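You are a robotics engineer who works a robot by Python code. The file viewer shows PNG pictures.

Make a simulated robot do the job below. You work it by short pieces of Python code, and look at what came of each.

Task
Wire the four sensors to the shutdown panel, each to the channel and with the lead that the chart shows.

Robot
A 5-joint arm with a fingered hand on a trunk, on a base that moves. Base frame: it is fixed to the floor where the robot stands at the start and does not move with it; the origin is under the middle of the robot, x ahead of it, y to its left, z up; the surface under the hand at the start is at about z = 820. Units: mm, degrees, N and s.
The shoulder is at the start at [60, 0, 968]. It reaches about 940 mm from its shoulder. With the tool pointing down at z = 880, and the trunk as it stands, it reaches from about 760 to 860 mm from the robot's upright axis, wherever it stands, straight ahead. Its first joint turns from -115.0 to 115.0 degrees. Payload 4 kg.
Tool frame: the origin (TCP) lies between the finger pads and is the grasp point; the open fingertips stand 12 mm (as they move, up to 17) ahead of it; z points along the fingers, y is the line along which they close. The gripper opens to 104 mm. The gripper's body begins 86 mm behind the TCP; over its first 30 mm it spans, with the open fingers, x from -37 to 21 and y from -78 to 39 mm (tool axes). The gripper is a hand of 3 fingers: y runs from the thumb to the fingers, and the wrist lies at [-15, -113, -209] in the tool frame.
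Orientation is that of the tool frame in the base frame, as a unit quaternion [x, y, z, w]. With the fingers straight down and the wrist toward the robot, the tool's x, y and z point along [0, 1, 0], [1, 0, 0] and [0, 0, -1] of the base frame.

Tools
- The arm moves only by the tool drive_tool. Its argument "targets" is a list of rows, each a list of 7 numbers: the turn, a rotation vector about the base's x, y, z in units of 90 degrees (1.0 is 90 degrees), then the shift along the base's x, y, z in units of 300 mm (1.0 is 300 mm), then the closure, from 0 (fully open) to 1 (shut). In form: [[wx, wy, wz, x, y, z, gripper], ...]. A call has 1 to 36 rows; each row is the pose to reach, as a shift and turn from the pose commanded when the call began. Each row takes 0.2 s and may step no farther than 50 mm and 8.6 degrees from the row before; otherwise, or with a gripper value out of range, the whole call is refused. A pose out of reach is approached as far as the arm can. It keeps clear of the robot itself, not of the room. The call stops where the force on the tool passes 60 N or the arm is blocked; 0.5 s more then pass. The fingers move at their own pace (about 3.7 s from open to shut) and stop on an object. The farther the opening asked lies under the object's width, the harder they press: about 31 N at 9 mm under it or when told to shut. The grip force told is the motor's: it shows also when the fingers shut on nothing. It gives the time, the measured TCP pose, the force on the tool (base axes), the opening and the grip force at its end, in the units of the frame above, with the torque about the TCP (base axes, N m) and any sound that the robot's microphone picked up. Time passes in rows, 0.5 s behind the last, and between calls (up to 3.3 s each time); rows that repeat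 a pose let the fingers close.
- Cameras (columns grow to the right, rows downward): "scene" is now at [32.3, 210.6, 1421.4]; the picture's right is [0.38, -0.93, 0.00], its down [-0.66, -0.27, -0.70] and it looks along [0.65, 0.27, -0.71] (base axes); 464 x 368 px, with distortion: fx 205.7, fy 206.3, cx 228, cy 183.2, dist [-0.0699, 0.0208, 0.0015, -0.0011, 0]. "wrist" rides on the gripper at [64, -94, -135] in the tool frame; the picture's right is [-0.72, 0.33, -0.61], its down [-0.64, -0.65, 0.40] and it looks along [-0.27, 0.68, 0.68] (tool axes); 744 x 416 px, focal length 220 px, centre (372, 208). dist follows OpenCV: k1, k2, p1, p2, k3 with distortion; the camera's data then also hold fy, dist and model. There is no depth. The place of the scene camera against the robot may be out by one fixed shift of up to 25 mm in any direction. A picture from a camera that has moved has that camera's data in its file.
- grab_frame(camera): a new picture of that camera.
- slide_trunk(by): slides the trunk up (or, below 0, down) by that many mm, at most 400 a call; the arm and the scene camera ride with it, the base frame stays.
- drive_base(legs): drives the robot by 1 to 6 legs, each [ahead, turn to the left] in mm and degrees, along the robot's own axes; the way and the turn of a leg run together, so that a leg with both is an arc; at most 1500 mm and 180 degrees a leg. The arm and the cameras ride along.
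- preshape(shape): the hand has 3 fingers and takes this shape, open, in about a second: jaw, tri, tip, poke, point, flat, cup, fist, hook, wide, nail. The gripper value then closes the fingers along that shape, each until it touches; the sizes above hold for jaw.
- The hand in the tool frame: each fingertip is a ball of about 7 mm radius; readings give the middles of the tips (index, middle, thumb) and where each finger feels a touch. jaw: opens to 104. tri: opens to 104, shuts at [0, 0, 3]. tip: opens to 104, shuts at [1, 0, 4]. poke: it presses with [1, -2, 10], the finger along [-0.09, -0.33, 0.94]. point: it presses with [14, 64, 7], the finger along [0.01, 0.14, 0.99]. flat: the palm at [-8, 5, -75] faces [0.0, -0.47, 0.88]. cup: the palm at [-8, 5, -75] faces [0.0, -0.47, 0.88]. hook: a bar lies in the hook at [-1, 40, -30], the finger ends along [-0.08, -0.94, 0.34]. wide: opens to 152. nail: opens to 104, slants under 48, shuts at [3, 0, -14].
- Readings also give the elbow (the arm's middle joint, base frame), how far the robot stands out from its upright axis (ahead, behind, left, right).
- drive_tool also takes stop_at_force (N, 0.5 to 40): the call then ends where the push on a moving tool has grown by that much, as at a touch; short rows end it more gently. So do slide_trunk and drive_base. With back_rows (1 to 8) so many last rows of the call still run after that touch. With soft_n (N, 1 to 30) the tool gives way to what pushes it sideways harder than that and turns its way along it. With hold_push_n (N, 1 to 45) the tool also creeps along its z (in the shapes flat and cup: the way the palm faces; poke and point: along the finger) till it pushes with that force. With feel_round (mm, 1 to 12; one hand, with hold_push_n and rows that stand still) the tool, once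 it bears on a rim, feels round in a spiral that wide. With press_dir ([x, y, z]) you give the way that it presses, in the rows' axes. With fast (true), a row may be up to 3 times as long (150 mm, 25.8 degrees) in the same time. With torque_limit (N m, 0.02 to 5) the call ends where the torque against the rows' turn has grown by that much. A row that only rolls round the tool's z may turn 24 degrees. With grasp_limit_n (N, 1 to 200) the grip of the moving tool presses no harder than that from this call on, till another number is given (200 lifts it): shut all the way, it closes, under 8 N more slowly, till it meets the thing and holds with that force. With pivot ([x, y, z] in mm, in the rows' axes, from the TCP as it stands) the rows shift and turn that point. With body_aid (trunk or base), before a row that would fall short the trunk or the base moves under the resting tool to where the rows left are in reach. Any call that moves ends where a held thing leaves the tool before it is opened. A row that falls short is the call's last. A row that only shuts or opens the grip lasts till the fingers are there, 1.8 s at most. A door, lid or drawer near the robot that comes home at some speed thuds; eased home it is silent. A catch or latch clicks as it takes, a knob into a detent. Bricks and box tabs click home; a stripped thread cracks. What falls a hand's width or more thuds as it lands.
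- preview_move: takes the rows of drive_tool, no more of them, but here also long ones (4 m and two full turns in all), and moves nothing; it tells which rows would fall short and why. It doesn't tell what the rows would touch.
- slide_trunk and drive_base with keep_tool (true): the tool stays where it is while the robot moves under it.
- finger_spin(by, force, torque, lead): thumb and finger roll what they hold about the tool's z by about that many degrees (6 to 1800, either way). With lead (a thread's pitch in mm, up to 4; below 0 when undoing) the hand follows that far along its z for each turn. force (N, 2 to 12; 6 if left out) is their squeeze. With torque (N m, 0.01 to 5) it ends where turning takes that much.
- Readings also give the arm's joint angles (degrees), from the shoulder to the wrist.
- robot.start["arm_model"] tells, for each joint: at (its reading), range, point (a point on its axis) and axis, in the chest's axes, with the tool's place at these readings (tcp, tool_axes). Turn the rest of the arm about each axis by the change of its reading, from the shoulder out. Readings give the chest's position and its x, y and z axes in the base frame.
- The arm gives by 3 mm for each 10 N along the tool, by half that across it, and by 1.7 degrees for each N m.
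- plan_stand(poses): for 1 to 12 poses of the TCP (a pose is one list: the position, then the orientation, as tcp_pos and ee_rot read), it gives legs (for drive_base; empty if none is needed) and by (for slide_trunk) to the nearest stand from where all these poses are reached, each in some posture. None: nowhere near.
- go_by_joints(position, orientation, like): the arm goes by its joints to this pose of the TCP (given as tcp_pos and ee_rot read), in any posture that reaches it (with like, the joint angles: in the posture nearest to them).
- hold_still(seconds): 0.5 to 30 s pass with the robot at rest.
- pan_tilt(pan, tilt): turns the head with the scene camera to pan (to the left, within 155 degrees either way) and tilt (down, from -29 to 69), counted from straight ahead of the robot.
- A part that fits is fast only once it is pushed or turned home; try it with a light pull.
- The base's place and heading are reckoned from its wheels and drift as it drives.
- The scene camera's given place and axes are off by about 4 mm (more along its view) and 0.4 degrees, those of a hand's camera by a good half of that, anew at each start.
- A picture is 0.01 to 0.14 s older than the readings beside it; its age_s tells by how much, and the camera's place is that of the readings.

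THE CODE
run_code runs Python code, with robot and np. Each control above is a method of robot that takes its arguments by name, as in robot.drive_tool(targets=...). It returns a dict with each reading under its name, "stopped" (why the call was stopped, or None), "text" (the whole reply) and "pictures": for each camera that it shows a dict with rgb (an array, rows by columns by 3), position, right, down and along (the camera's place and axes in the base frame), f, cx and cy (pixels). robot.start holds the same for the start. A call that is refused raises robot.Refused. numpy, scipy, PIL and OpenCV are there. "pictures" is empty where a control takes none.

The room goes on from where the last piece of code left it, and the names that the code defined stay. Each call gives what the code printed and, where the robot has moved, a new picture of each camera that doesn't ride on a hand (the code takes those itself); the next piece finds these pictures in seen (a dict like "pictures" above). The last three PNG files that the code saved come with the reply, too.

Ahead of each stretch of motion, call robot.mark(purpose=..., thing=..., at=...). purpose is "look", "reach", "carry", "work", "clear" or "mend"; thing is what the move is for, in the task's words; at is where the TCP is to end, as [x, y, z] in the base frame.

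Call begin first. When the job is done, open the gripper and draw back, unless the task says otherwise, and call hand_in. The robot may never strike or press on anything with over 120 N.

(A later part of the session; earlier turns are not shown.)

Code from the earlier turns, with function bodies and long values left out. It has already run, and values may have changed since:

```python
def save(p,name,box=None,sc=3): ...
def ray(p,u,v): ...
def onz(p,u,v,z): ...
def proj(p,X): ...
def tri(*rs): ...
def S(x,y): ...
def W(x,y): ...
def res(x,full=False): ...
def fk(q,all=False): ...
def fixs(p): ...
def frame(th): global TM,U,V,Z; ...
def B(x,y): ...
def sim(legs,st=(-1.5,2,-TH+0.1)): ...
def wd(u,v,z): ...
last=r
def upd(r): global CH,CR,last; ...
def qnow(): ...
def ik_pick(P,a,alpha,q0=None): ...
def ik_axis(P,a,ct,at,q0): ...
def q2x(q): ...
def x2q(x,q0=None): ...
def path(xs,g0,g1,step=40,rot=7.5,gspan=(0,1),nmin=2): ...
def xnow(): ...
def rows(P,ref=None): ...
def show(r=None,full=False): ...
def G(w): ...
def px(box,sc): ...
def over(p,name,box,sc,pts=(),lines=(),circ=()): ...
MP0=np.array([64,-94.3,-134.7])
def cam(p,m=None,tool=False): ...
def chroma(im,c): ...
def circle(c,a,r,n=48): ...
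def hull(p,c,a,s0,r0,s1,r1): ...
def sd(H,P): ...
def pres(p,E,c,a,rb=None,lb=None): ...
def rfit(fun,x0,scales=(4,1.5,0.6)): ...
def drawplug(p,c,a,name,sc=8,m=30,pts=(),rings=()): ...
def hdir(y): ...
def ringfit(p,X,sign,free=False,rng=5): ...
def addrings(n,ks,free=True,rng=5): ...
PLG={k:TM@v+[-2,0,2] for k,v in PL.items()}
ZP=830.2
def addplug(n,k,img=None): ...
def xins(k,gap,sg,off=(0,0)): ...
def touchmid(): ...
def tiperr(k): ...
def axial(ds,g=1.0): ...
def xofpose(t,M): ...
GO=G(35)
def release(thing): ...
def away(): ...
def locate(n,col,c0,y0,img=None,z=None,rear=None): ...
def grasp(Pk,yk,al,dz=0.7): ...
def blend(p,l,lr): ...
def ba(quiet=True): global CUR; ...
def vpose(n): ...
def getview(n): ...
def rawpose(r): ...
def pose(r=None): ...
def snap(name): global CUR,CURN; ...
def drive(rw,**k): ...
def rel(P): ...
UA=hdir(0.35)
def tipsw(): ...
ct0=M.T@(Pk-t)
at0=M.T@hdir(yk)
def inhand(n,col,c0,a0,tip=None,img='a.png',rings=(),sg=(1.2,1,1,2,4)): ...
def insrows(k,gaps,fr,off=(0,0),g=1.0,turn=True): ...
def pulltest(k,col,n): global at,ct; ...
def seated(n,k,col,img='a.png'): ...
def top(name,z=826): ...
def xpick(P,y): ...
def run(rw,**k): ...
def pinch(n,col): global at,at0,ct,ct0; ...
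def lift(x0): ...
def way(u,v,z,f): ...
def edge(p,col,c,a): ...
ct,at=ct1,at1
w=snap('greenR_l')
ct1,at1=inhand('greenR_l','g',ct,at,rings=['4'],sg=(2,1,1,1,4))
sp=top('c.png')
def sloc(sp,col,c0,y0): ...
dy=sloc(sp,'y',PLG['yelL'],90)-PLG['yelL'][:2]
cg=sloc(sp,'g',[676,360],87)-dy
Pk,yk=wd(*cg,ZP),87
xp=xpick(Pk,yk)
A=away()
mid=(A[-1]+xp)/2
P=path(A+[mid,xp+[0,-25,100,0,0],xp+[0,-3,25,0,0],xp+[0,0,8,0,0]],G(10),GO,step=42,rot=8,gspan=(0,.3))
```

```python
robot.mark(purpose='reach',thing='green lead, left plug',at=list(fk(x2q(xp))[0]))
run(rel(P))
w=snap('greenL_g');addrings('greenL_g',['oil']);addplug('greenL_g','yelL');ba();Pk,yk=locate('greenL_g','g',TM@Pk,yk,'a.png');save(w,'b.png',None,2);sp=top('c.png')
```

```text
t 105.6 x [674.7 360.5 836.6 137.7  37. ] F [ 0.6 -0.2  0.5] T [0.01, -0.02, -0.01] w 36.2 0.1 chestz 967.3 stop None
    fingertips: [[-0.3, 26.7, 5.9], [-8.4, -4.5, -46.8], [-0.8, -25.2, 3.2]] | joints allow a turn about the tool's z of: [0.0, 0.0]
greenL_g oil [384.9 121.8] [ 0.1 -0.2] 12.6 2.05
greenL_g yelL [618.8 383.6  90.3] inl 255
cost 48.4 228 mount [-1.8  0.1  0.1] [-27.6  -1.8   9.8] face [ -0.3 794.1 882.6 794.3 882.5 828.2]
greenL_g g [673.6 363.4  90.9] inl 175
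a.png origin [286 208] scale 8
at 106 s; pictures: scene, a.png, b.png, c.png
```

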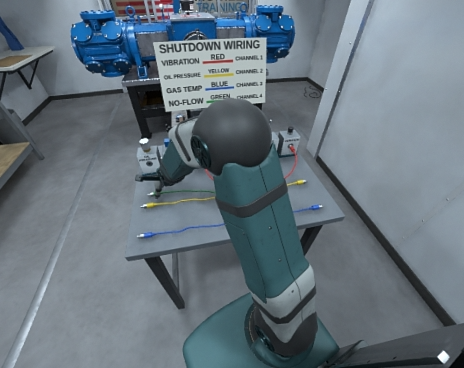

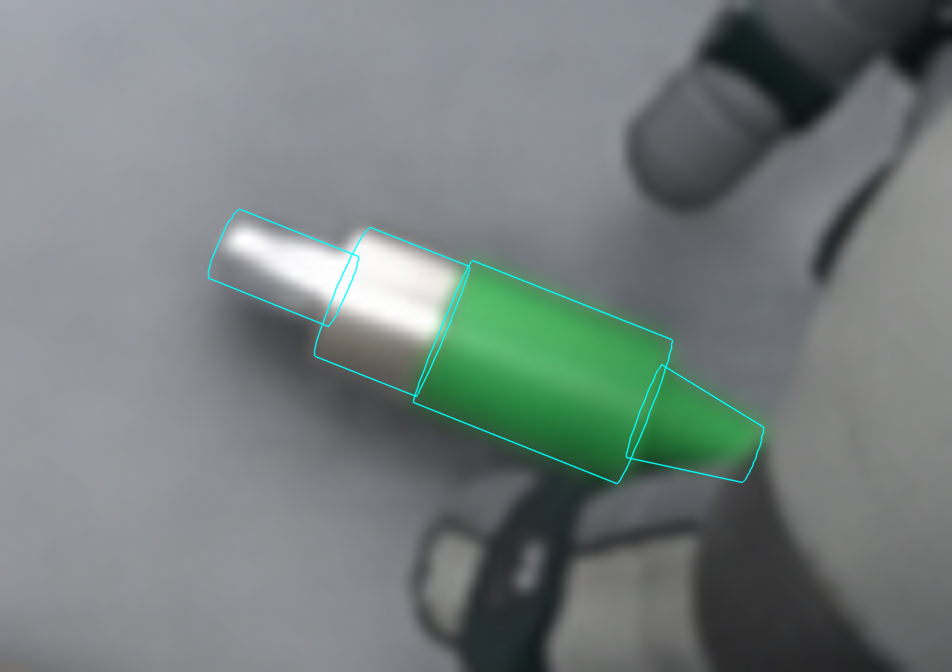

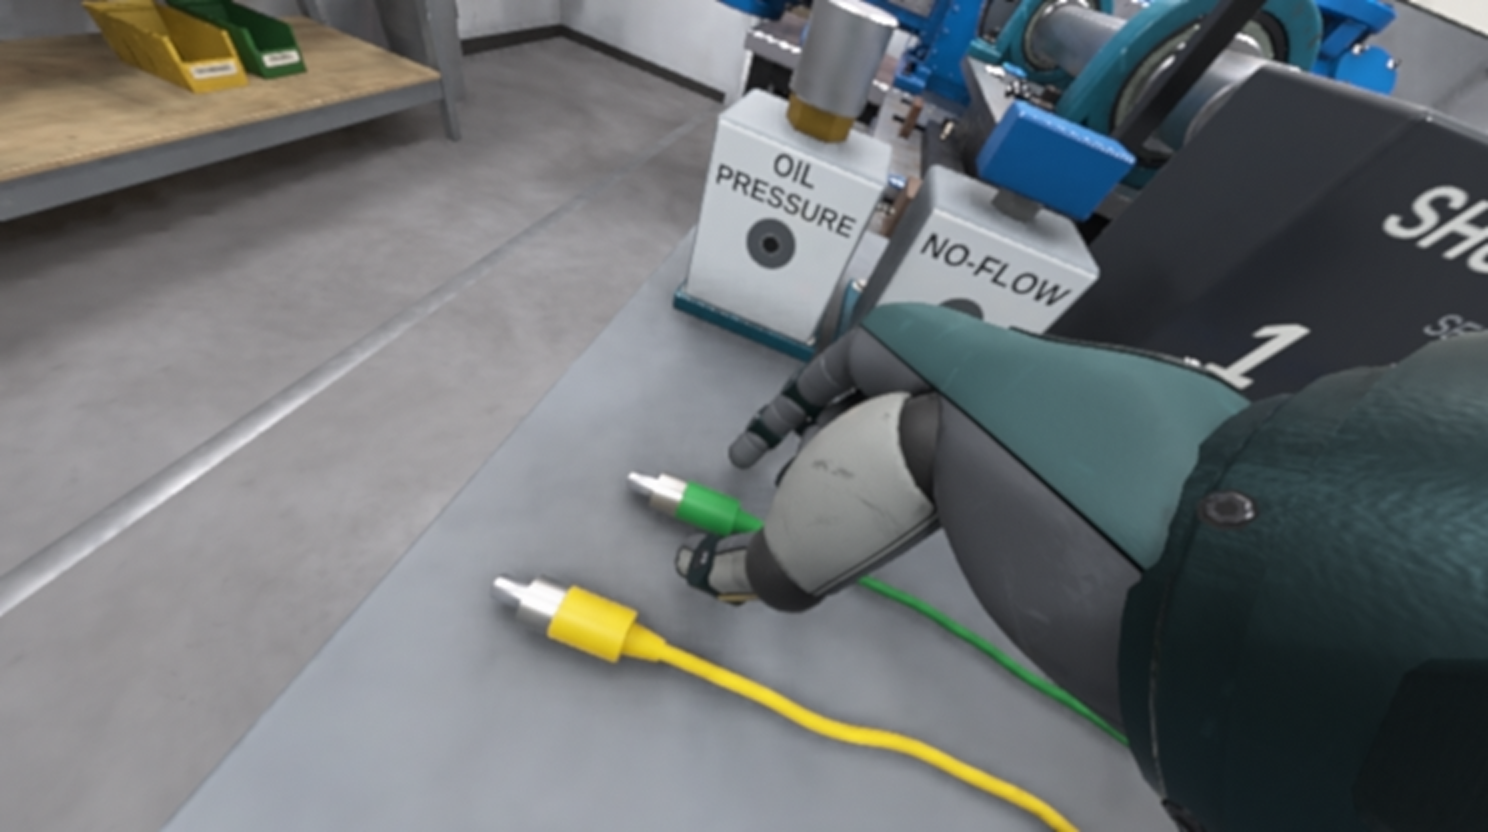

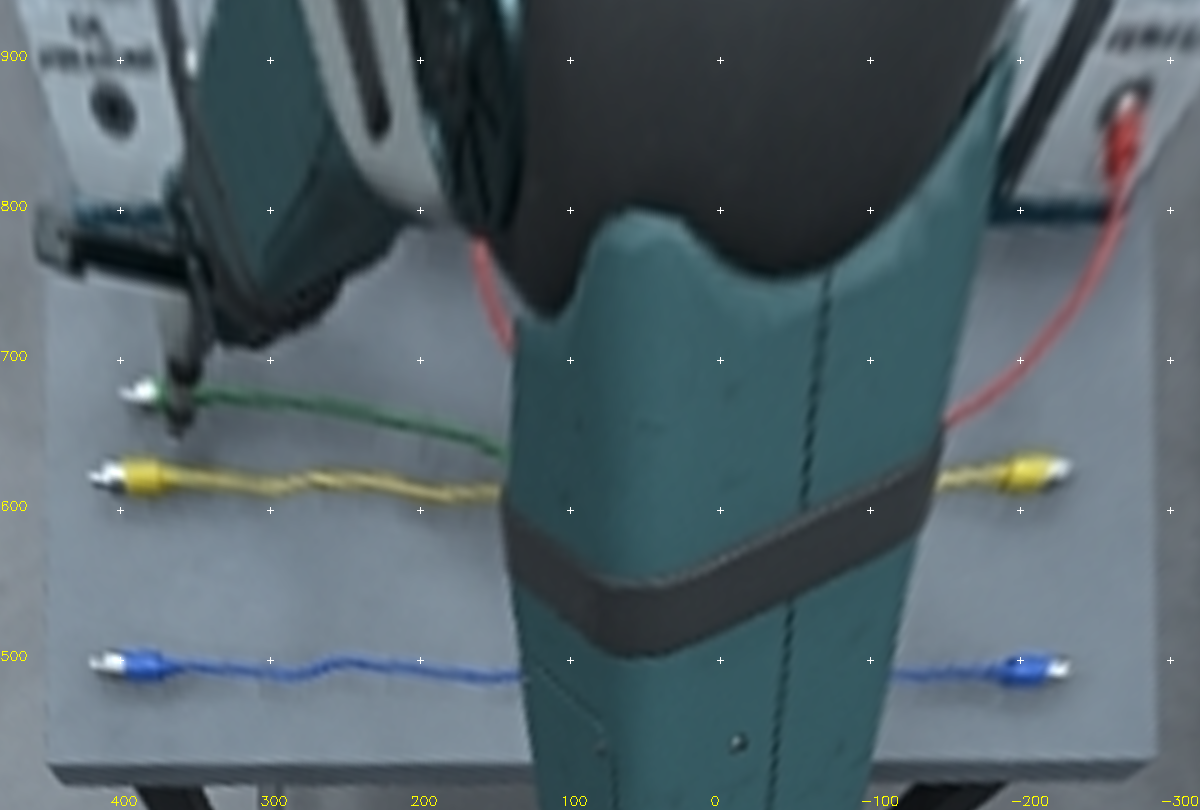

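```python
pinch('greenL_c','g')
def firm(n,col):
    global ct,at
    drive([[0,0,0,0,0,0,1]]*2,hold_push_n=3,press_dir=[0,0,-1],grasp_limit_n=200);w=snap(n);print(tipsw())
    ct,at=inhand(n,col,ct0,at0,sg=(1,1,1,1,2))
firm('greenL_f','g')
```

```text
[674.7 360.6 836.5 137.7  37. ] [674.4 362.4 828.4 139.4  32.1]
t 109.2 x [673.7 362.5 829.2 139.2  32. ] F [-0.3  0.5  3.9] T [0.0, -0.03, 0.0] w 6.5 15.5 chestz 967.3 stop None
    mean force: [0.43, 0.23, 3.27] | fingertips: [[2.3, 9.6, 4.5], [-9.2, -3.1, -58.6], [0.2, -13.9, 2.6]] | touch: [[1.4, 6.1, 5.6], -, [-0.2, -9.2, 3.0]] | joints allow a turn about the tool's z of: [0.0, 0.0]
[array([683.2, 364.1, 829. ]), array([659.8, 361. , 830.4])]
[ 1.5 -0.   5.2] [93.8  0.2 34.7]
c.png origin [286 194] scale 6
t 109.9 x [673.9 362.6 829.3 139.2  32. ] F [-0.7  0.2  3.7] T [0.03, -0.04, 0.02] w 4.4 31.2 chestz 967.3 stop None
    mean force: [-0.79, 1.22, 3.47] | fingertips: [[0.1, 9.2, 5.3], [-9.4, -3.3, -59.0], [-0.4, -13.0, 2.0]] | touch: [[0.3, 7.3, 5.5], -, [0.0, -10.0, 2.2]] | joints allow a turn about the tool's z of: [0.0, 0.0]
[array([683. , 362.3, 827.7]), array([660.9, 360.3, 830.9])]
inhand [ 0.3 -1.4 -0.  -1.3  4.2 -0.2] c [ 1.9 -1.4  5.2] a [91.  -2.  41.4] 109
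a.png origin [284 198] scale 8
at 110 s; pictures: scene, c.png, a.png
```

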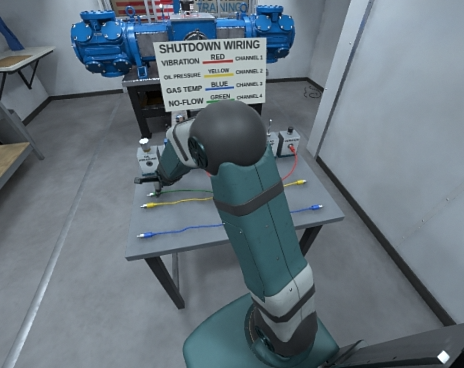

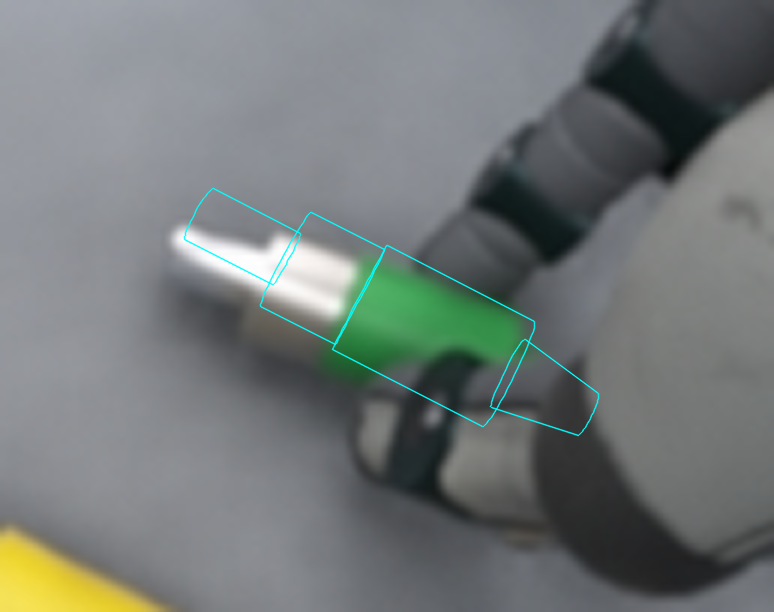

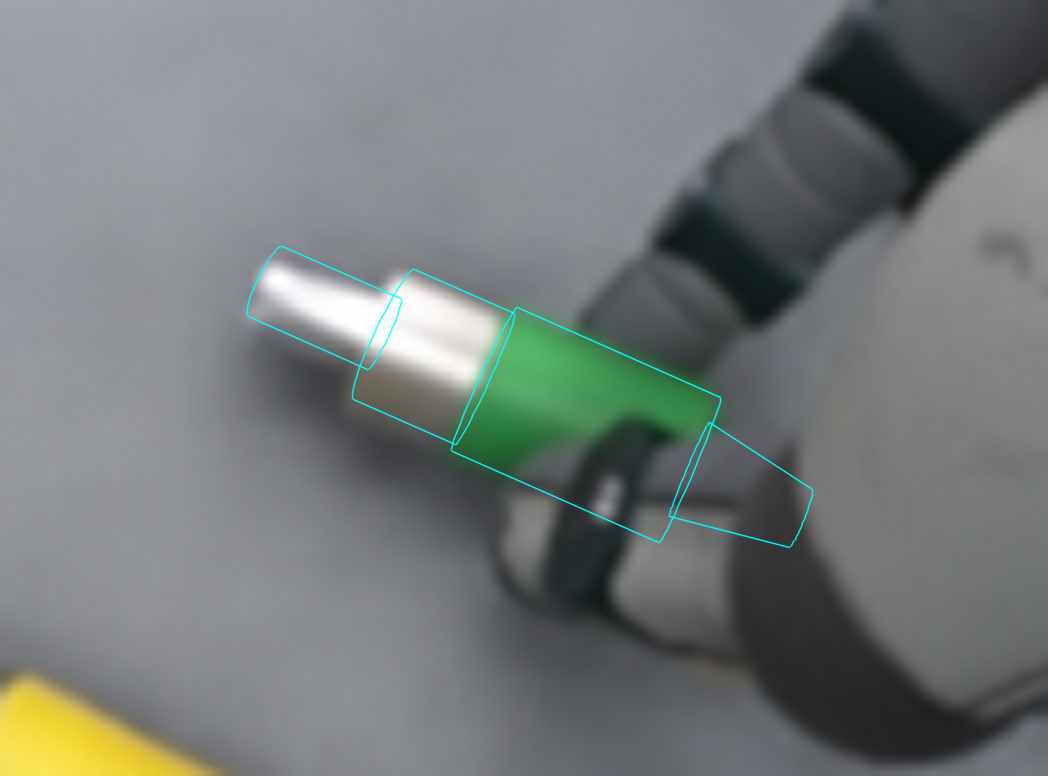

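```python
ct,at=inhand('greenL_f','g',ct0+[.5,-1.5,0],(at0+[0,-.07,0])/np.linalg.norm(at0+[0,-.07,0]),sg=(1.5,1,1,4,.4),img='a.png')
xi=xins('nof',14,1);x0=xnow();print(xi)
robot.mark(purpose='mend',thing='green lead, drawn by its left plug to turn the fallen plug',at=list(wd(565,445,1000)))
xm=way(565,445,1000,.5)
P=lift(x0)
r=run(rel(P))
if r['stopped'] is None and r['grip_force']>25:
    run(rel(path([xnow(),x0+[-5,0,45,0,0],way(595,345,990,.2),way(570,400,1010,.35),xm],1,1,step=25)))
w=snap('greenL_u');save(w,'b.png',None,2);sp=top('c.png')
```

```text
inhand [ 0.3 -0.1 -0.3 -1.3  0.  -0.3] c [ 2.3 -1.6  4.9] a [93.4 -9.1 34.6] 110
a.png origin [283 198] scale 8
[742.1 283.7 881.8 166.6 124.4]
t 110.9 x [673.6 363.7 840.7 139.3  32. ] F [ 0.2 -0.4  0.6] T [0.04, 0.02, -0.01] w 5.7 13.7 chestz 967.3 stop None
    fingertips: [[0.9, 9.4, 5.2], [-9.5, -1.3, -60.4], [0.3, -13.4, 2.3]] | touch: [[1.2, 5.9, 5.2], -, [1.1, -9.0, 3.3]] | joints allow a turn about the tool's z of: [0.0, 0.0]
at 111 s; pictures: scene, a.png, b.png, c.png
```

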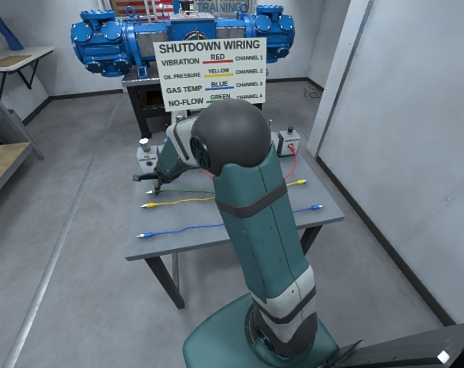

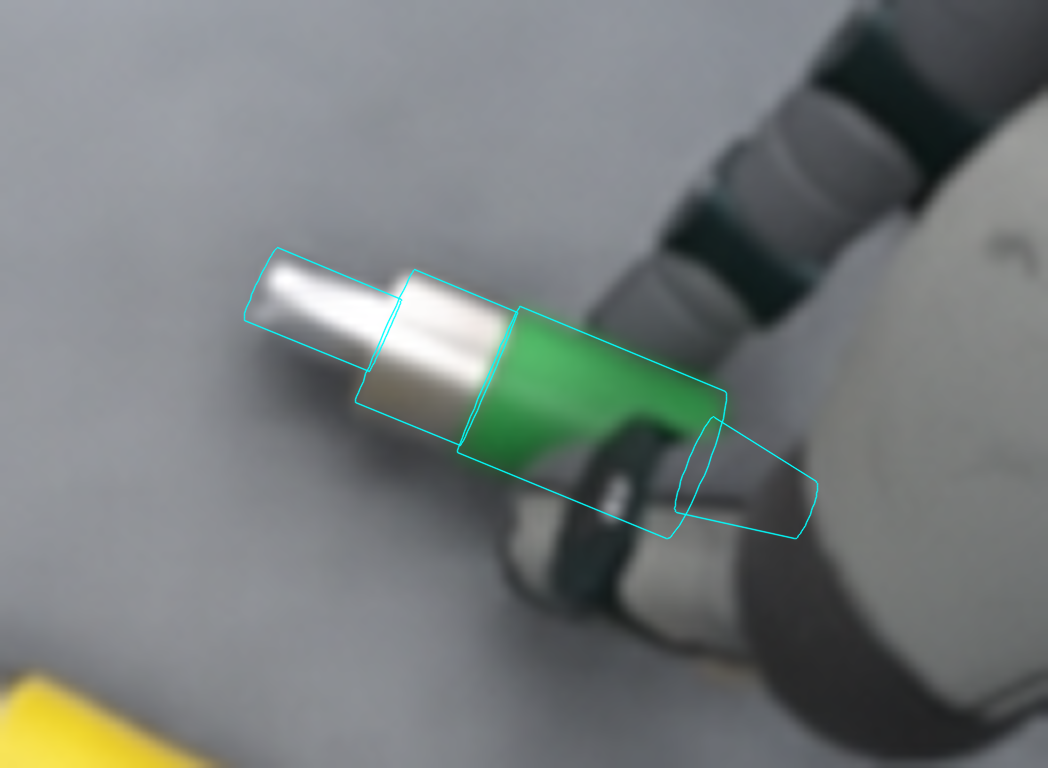

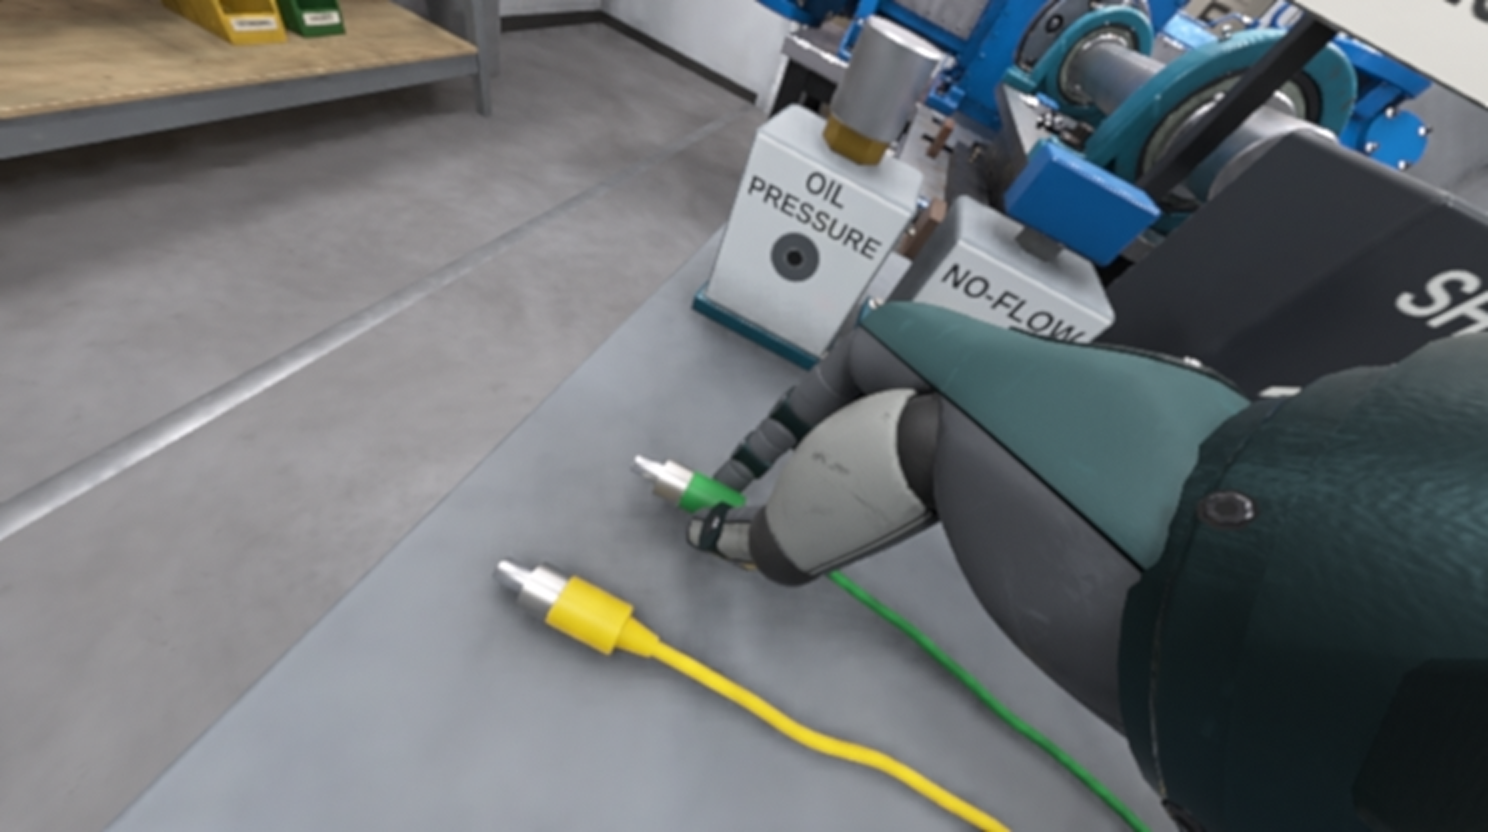

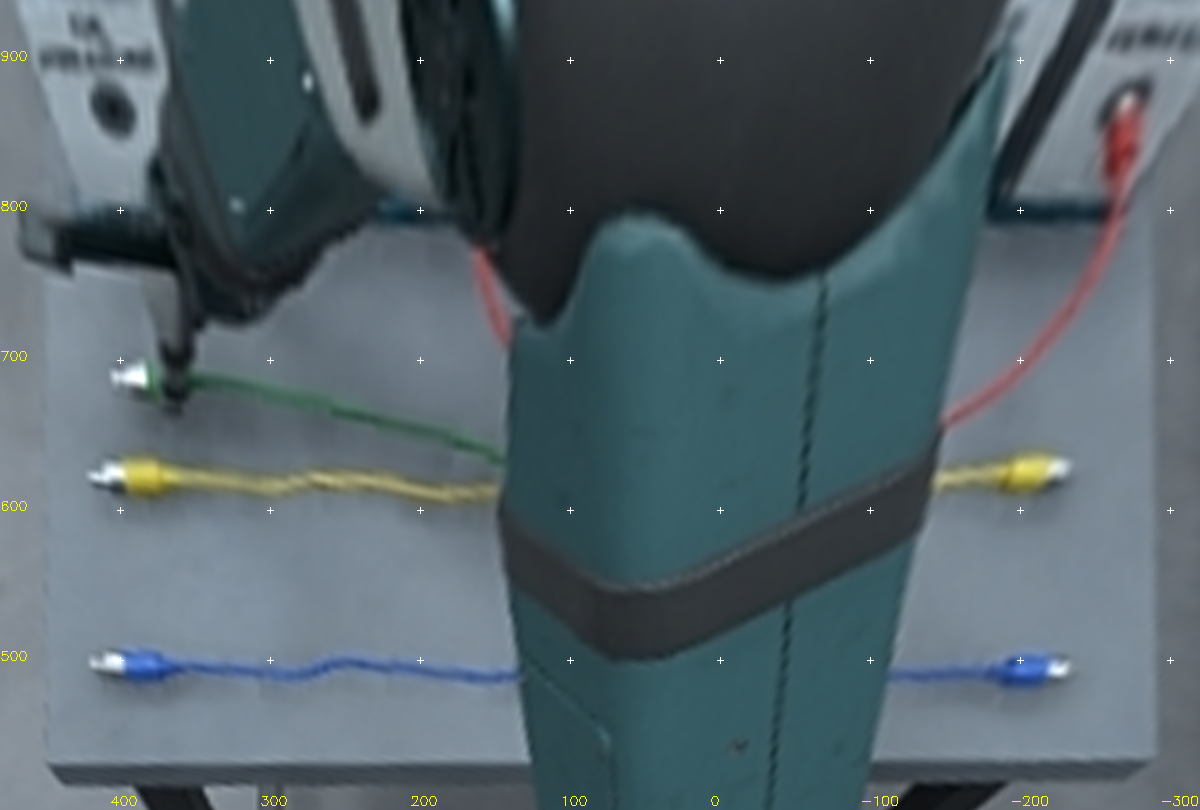

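```python
ct,at=inhand('greenL_u','g',ct,at,sg=(1,1,1,1,5))
def wayd(u,v,z,az,el,sg=1):
    a=hdir(az)*np.cos(np.radians(el))+Z*np.sin(np.radians(el));return q2x(ik_axis(wd(u,v,z),a,ct,at,[0,30,100,20,sg*70]))
x0=xnow();W_=[x0,wayd(668,360,875,96,10),wayd(600,355,960,98,30),wayd(572,410,985,100,28),wayd(565,455,980,100,25)];print(np.array(W_))
run(rel(path(W_,1,1,step=25)))
w=snap('greenL_v');ct,at=inhand('greenL_v','g',ct,at,sg=(1,1,1,1,5));save(w,'b.png',None,2);sp=top('c.png')
```

```text
inhand [ 0.8 -0.1  0.1  0.6 -5.  -0.6] c [ 3.1 -1.7  5. ] a [96.1 -8.  26.3] 104
a.png origin [282 195] scale 8
[[673.6 363.7 840.7 139.3  32. ]
 [669.7 357.7 875.3 126.7  33. ]
 [601.5 352.5 959.7 104.4  47.4]
 [573.7 407.7 984.7 112.5  48.7]
 [566.8 452.8 979.6 120.8  49.6]]
t 113.6 x [566.6 451.7 979.  120.9  49.8] F [-0.2 -0.  -0.9] T [-0.02, 0.0, 0.0] w 4.0 14.4 chestz 967.3 stop None
    fingertips: [[0.9, 9.4, 5.2], [-9.5, -1.9, -60.2], [3.4, -13.2, 3.0]] | touch: [[1.0, 5.9, 5.0], -, [2.4, -7.7, 2.8]] | joints allow a turn about the tool's z of: [0.0, 0.0]
inhand [  1.2   0.7  -0.6   0.6 -11.3  -0.8] c [ 4.3 -1.   4.4] a [99.5 -6.8  7.2] 88
a.png origin [284 189] scale 8
at 114 s; pictures: scene, a.png, b.png, c.png
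```

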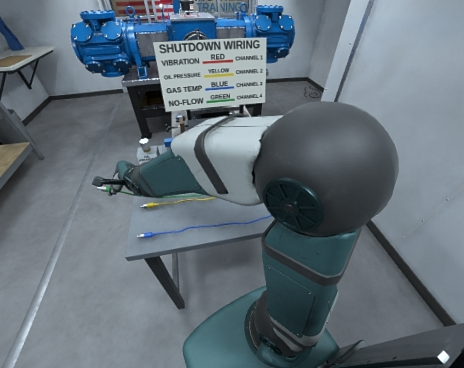

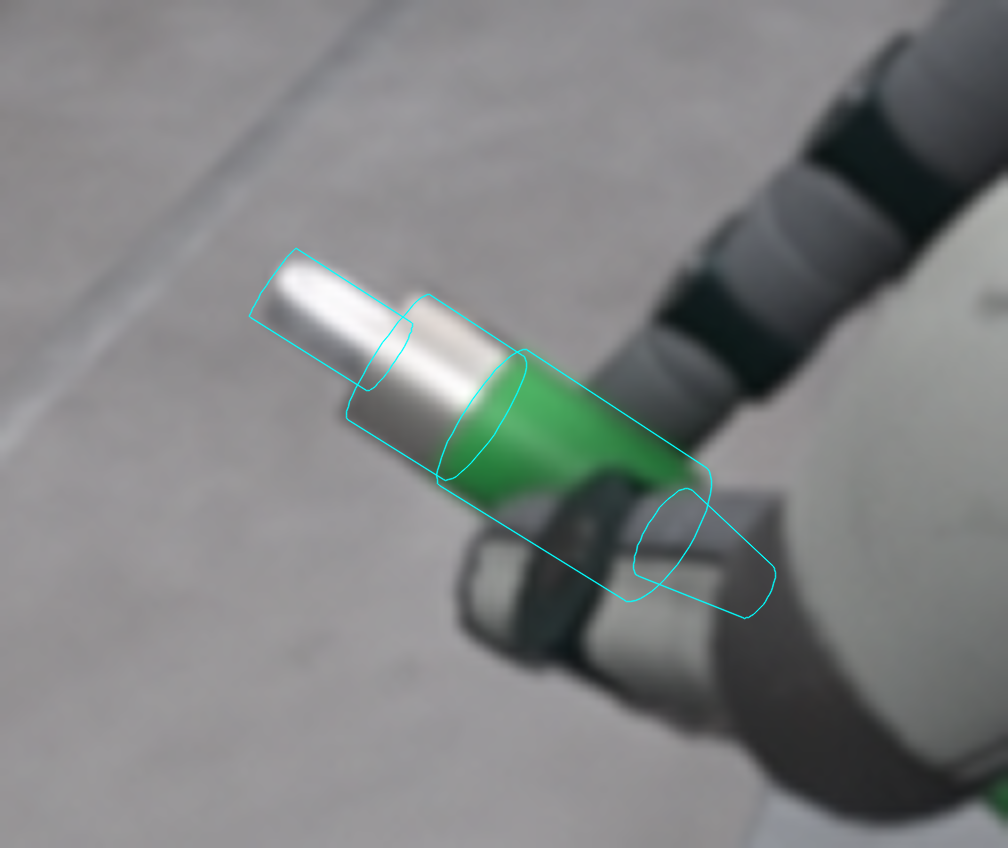

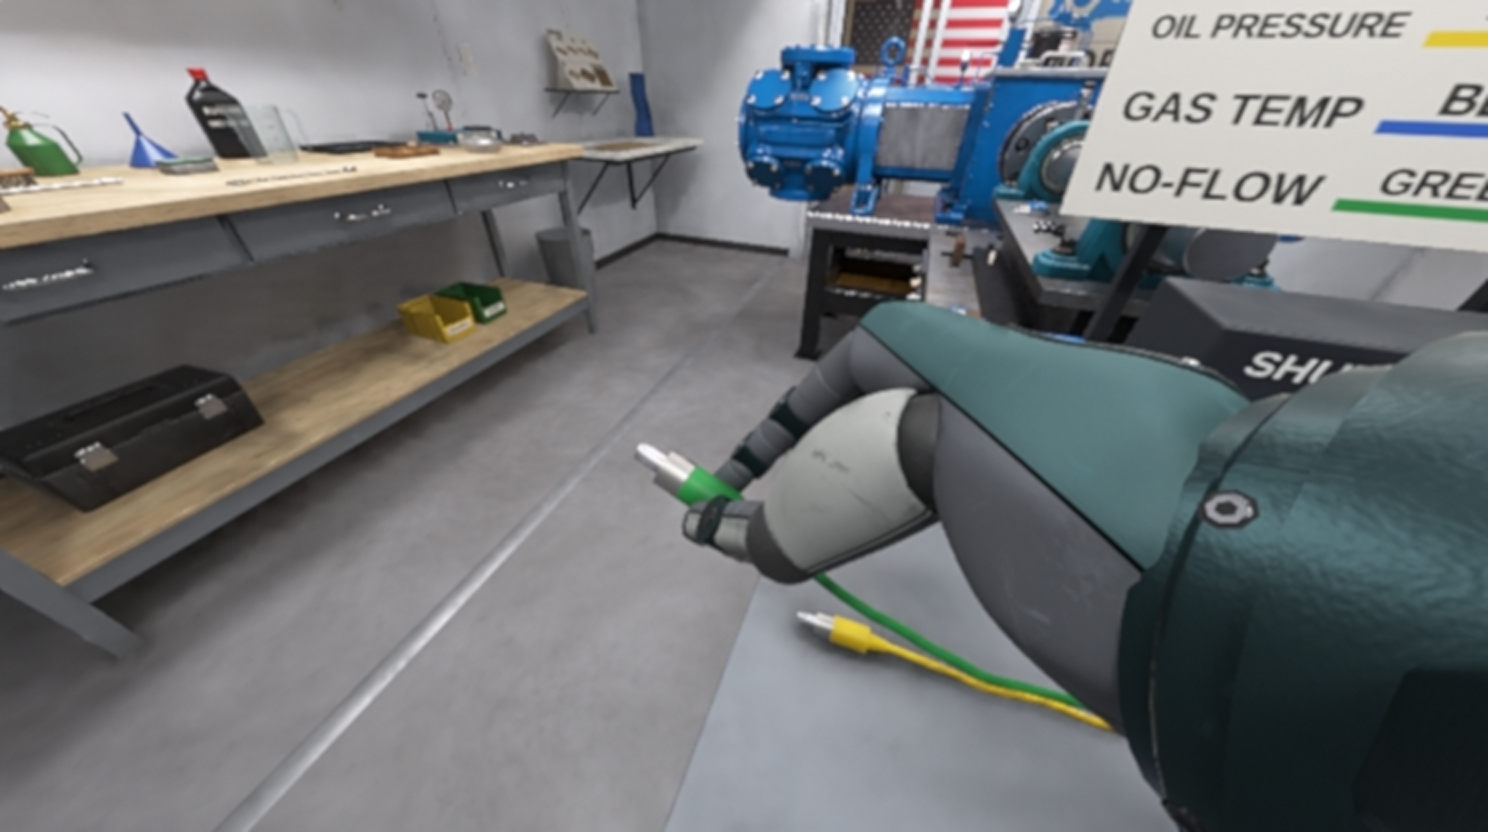

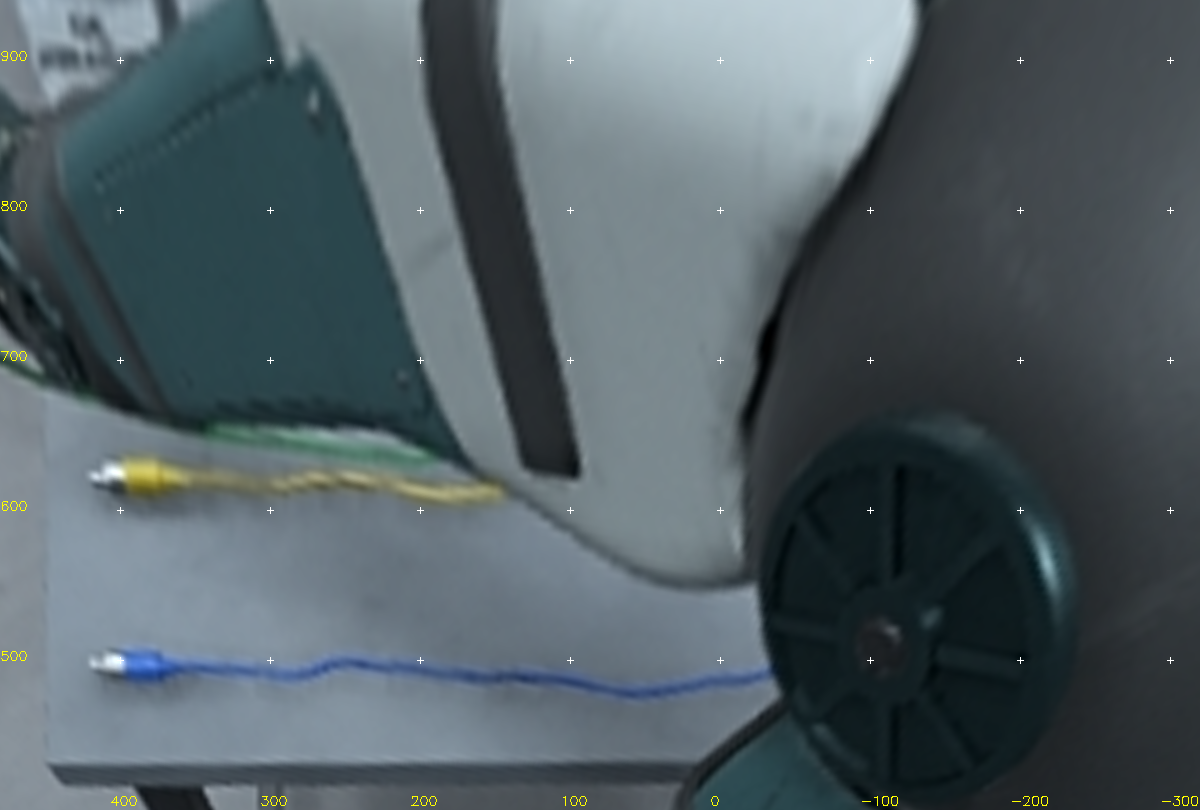

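```python
atm=at.copy();at=np.array([.985,-.07,.16]);at/=np.linalg.norm(at)
xi=xins('nof',20,1);x0=xnow()
robot.mark(purpose='carry',thing='green lead, plug for the no-flow sensor',at=list(fk(x2q(xins('nof',-13,1)))[0]))
W_=[x0,wayd(595,425,945,65,25),wayd(660,345,895,15,8),xi+[-25,5,0,0,0],xi];print(np.array(W_))
run(rel(path(W_,1,1,step=25)))
w=snap('greenL_i');ct,at=inhand('greenL_i','g',ct,at,sg=(1,1,1,1,8),rings=['nof']);save(w,'b.png',None,2);sp=top('c.png')
```

```text
[[566.6 451.7 979.  120.9  49.8]
 [594.4 422.1 943.2 146.1  71.4]
 [657.  343.7 893.9 166.9 109.1]
 [709.4 289.5 882.  174.8 115.9]
 [734.4 284.5 882.  174.8 115.9]]
t 117.3 x [735.9 284.1 883.1 174.8 115.5] F [0.7 0.8 0.4] T [-0.02, 0.0, -0.02] w 3.6 13.6 chestz 967.3 stop None
    fingertips: [[0.9, 9.4, 5.2], [-8.9, -2.0, -58.7], [-0.3, -13.3, 2.3]] | touch: [[1.6, 6.3, 4.9], -, [0.1, -8.6, 3.3]] | joints allow a turn about the tool's z of: [0.0, 0.0]
inhand [-1.4 -0.8  0.6  0.1 11.3 -0.9] c [ 2.9 -1.8  5. ] a [93.6 -6.7 34.7] 108
a.png origin [253 168] scale 8
tip-socket [-20.4   5.2  -4.2] axis [56.2  7.6 -8.5]
at 117 s; pictures: scene, a.png, b.png, c.png
```

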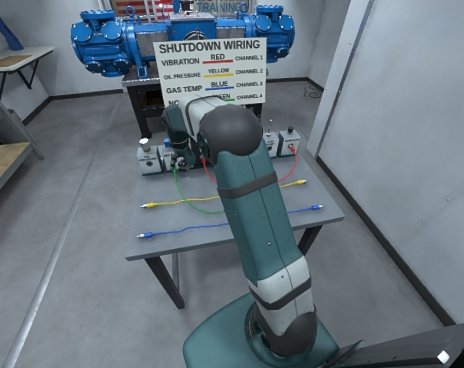

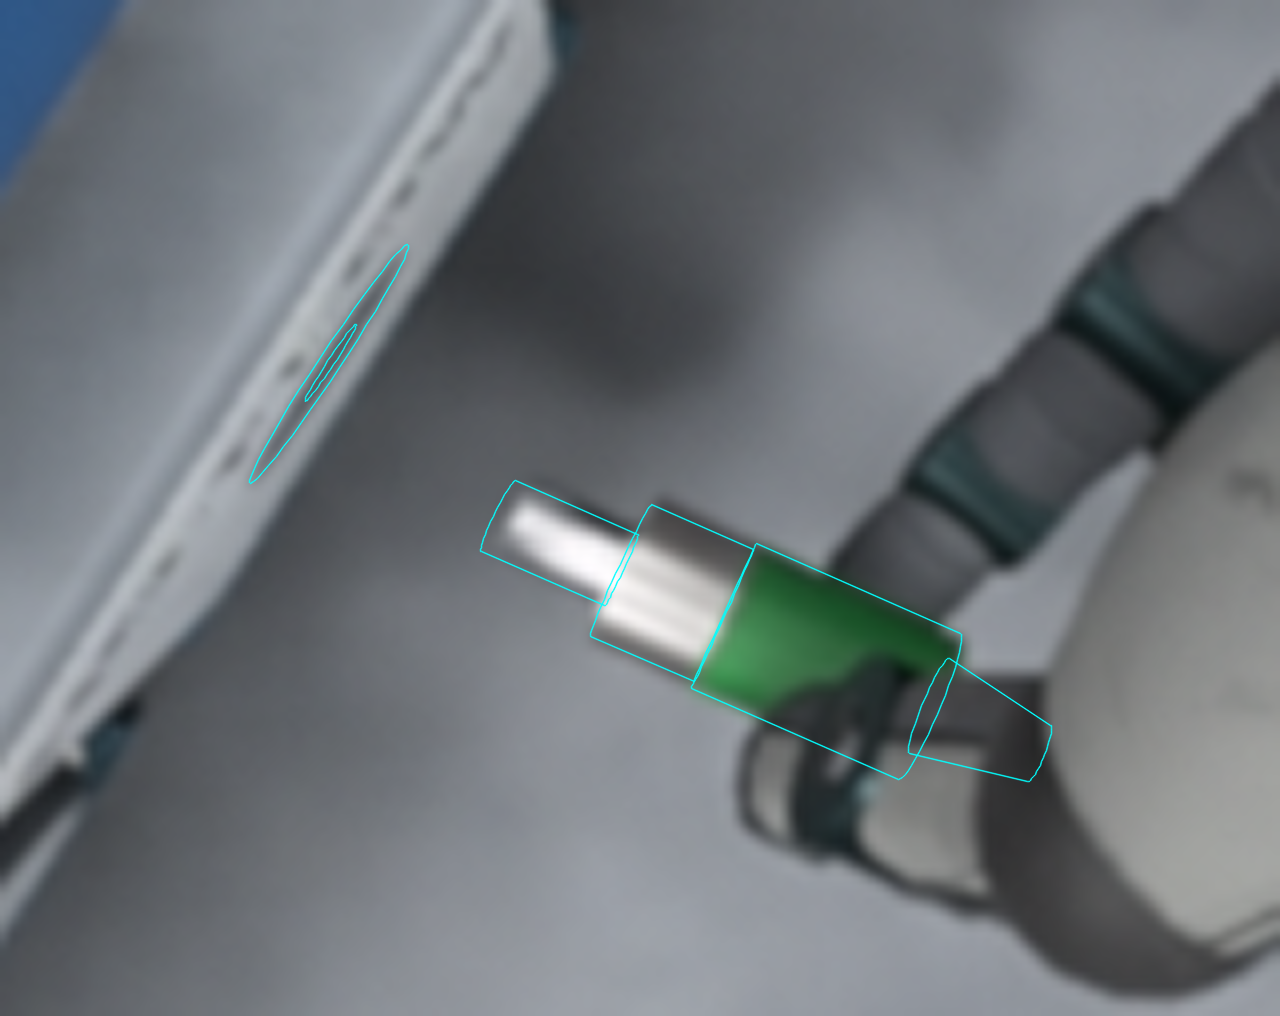

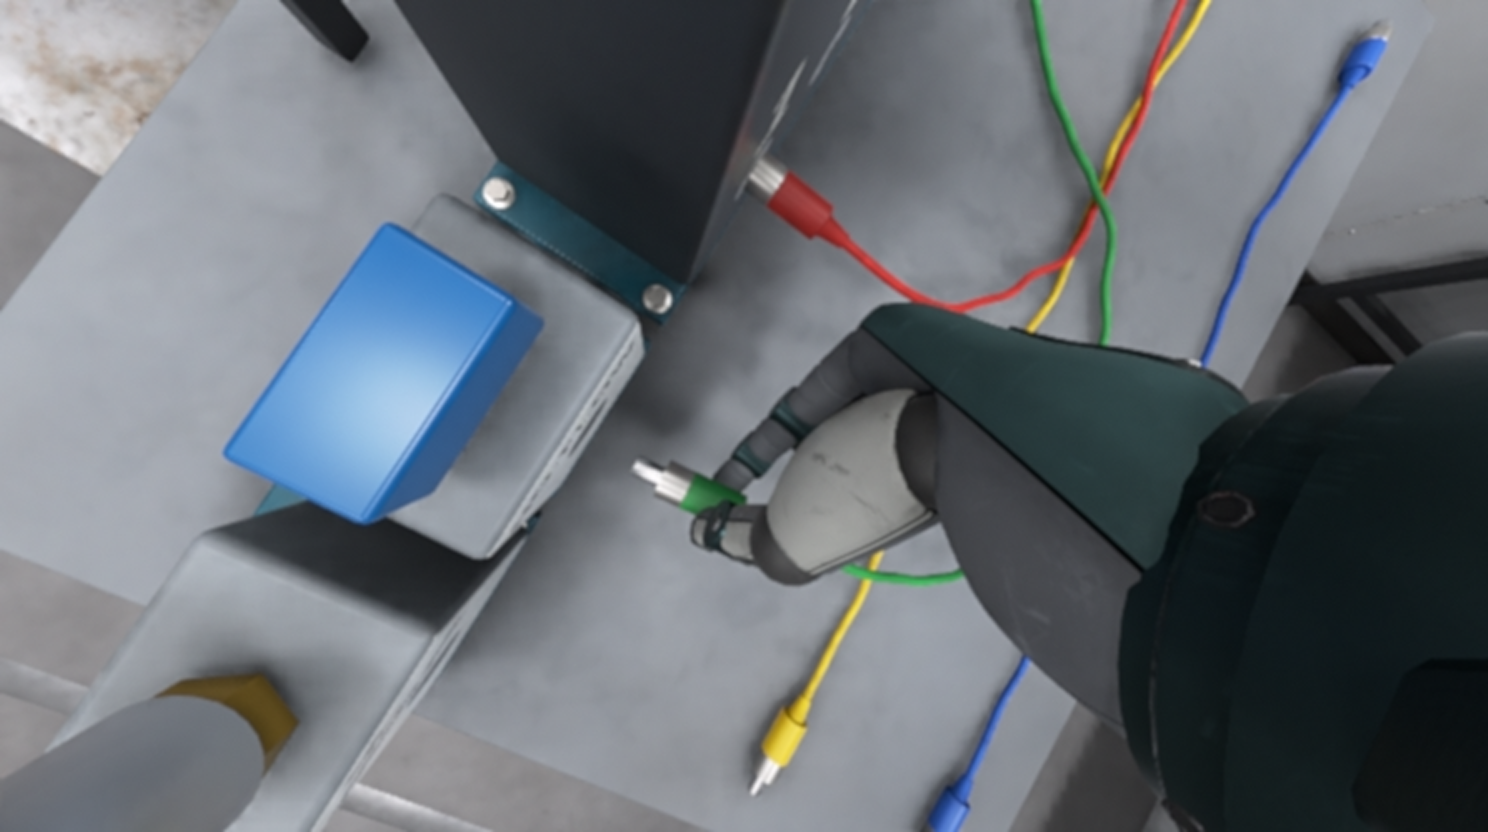

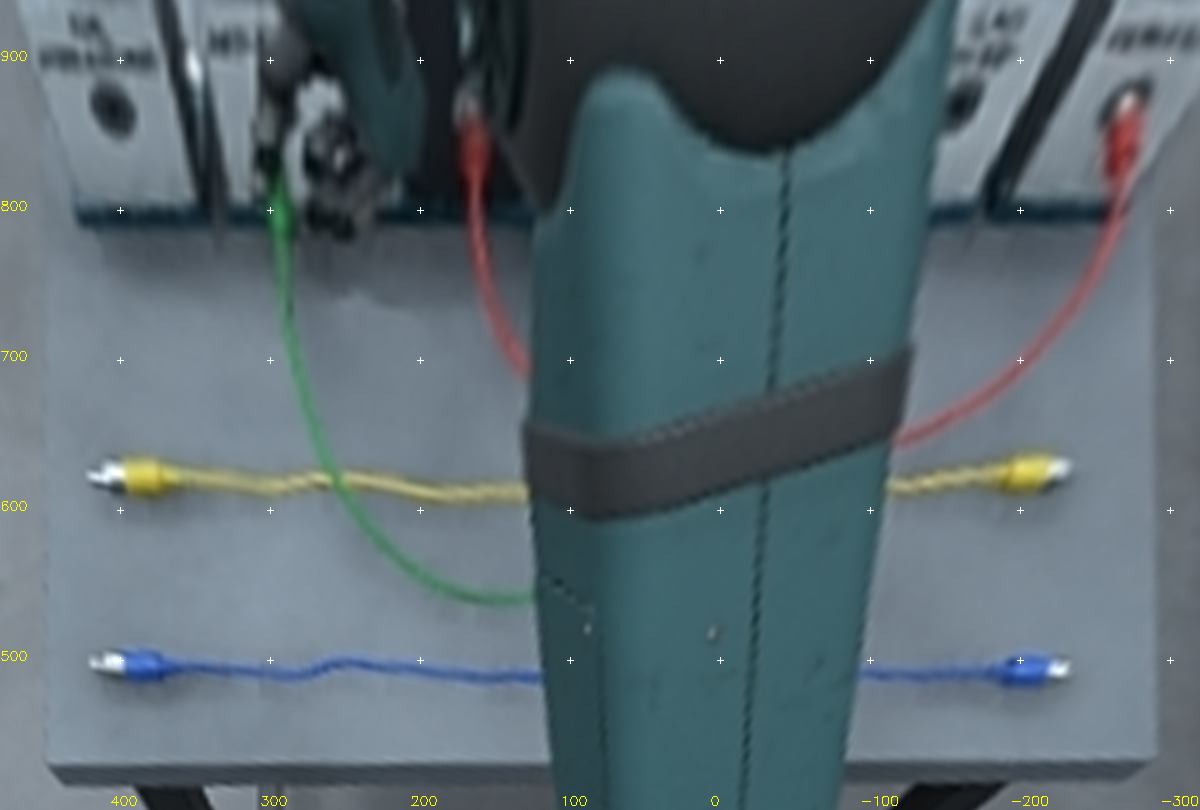

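```python
addrings('greenL_i',['nof'],free=False,rng=2);addplug('greenL_i','yelL');addplug('greenL_i','blueR');ba()
def aline(a):
    T=np.array(last['fingertips']);l=T[0]-T[2];return -(l[0]*a[0]+l[2]*a[2])/l[1]
def sety(a,y): b=np.array([a[0],0,a[2]]);b*=np.sqrt(1-y*y)/np.linalg.norm(b);b[1]=y;return b
print(aline(at))
ct,at=inhand('greenL_i','g',ct,sety(at,-.088),tip=px((253,168),8)(528,521),sg=(1,1,1,.5,5),rings=['nof'])
print([TM@onz(getview('greenL_i'),*W(*a),ZP-3) for a in [(1036,2),(1048,80),(1075,150),(1108,220)]])
robot.mark(purpose='work',thing='green lead, plug into the no-flow sensor',at=list(fk(x2q(xins('nof',-13,1)))[0]))
drive(insrows('nof',[16,11,7,5],[.3,.7,.95,1]))
w=snap('greenL_j');addrings('greenL_j',['nof'],free=False,rng=2);addplug('greenL_j','yelL');ba();print(aline(at))
ct1,at1=inhand('greenL_j','g',ct,at,sg=(1,1,1,.5,5),rings=['nof']);save(w,'b.png',None,2)
```

```text
greenL_i nof [293.5 213.5] [-0.4  0.7] 12.2 1.24
greenL_i yelL [617.9 385.1  90.7] inl 143
greenL_i blueR [ 490.2 -200.4  -90. ] inl 109
cost 50.8 234 mount [-1.9  0.1  0.1] [-25.2  -1.7  10.8] face [ -0.3 794.1 882.6 794.3 882.5 828.3]
-0.09375925457373169
inhand [-0.1  0.  -0.1  0.3 -2.6 -0.9] c [ 2.8 -1.8  4.9] a [94.9 -8.3 30.4] 106
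a.png origin [253 168] scale 8
tip-socket [-20.2   4.1  -2.9] axis [56.6  6.6 -5.9]
[array([715.3, -51.6, 825.3]), array([683.8, -21.2, 825.3]), array([645.2,  -0.5, 825.3]), array([601. ,  18.4, 825.3])]
t 118.5 x [749.4 283.5 881.4 168.7 122.1] F [0.5 0.3 0.4] T [-0.02, 0.0, 0.04] w 4.8 14.1 chestz 967.3 stop None
    fingertips: [[0.9, 9.4, 5.2], [-8.9, -2.0, -58.7], [0.5, -13.2, 3.2]] | touch: [[0.3, 6.6, 4.6], -, [0.2, -8.8, 3.0]] | joints allow a turn about the tool's z of: [0.0, 0.0]
greenL_j nof [308.3 228. ] [ 1.6 -0.3] 12.3 1.34
greenL_j yelL [617.8 383.5  90.2] inl 144
cost 53.2 238 mount [-1.9  0.   0.2] [-23.   -3.1  10.5] face [ -0.3 794.1 882.6 794.2 882.5 828.3]
-0.04366822255206684
inhand [-0.2 -0.4  0.3  0.1  1.6 -0.8] c [ 2.7 -2.2  5.2] a [94.  -8.1 33. ] 109
a.png origin [269 182] scale 8
tip-socket [-5.5  1.4 -1.2] axis [57.3  1.2 -1.6]
at 119 s; pictures: scene, a.png, b.png
```

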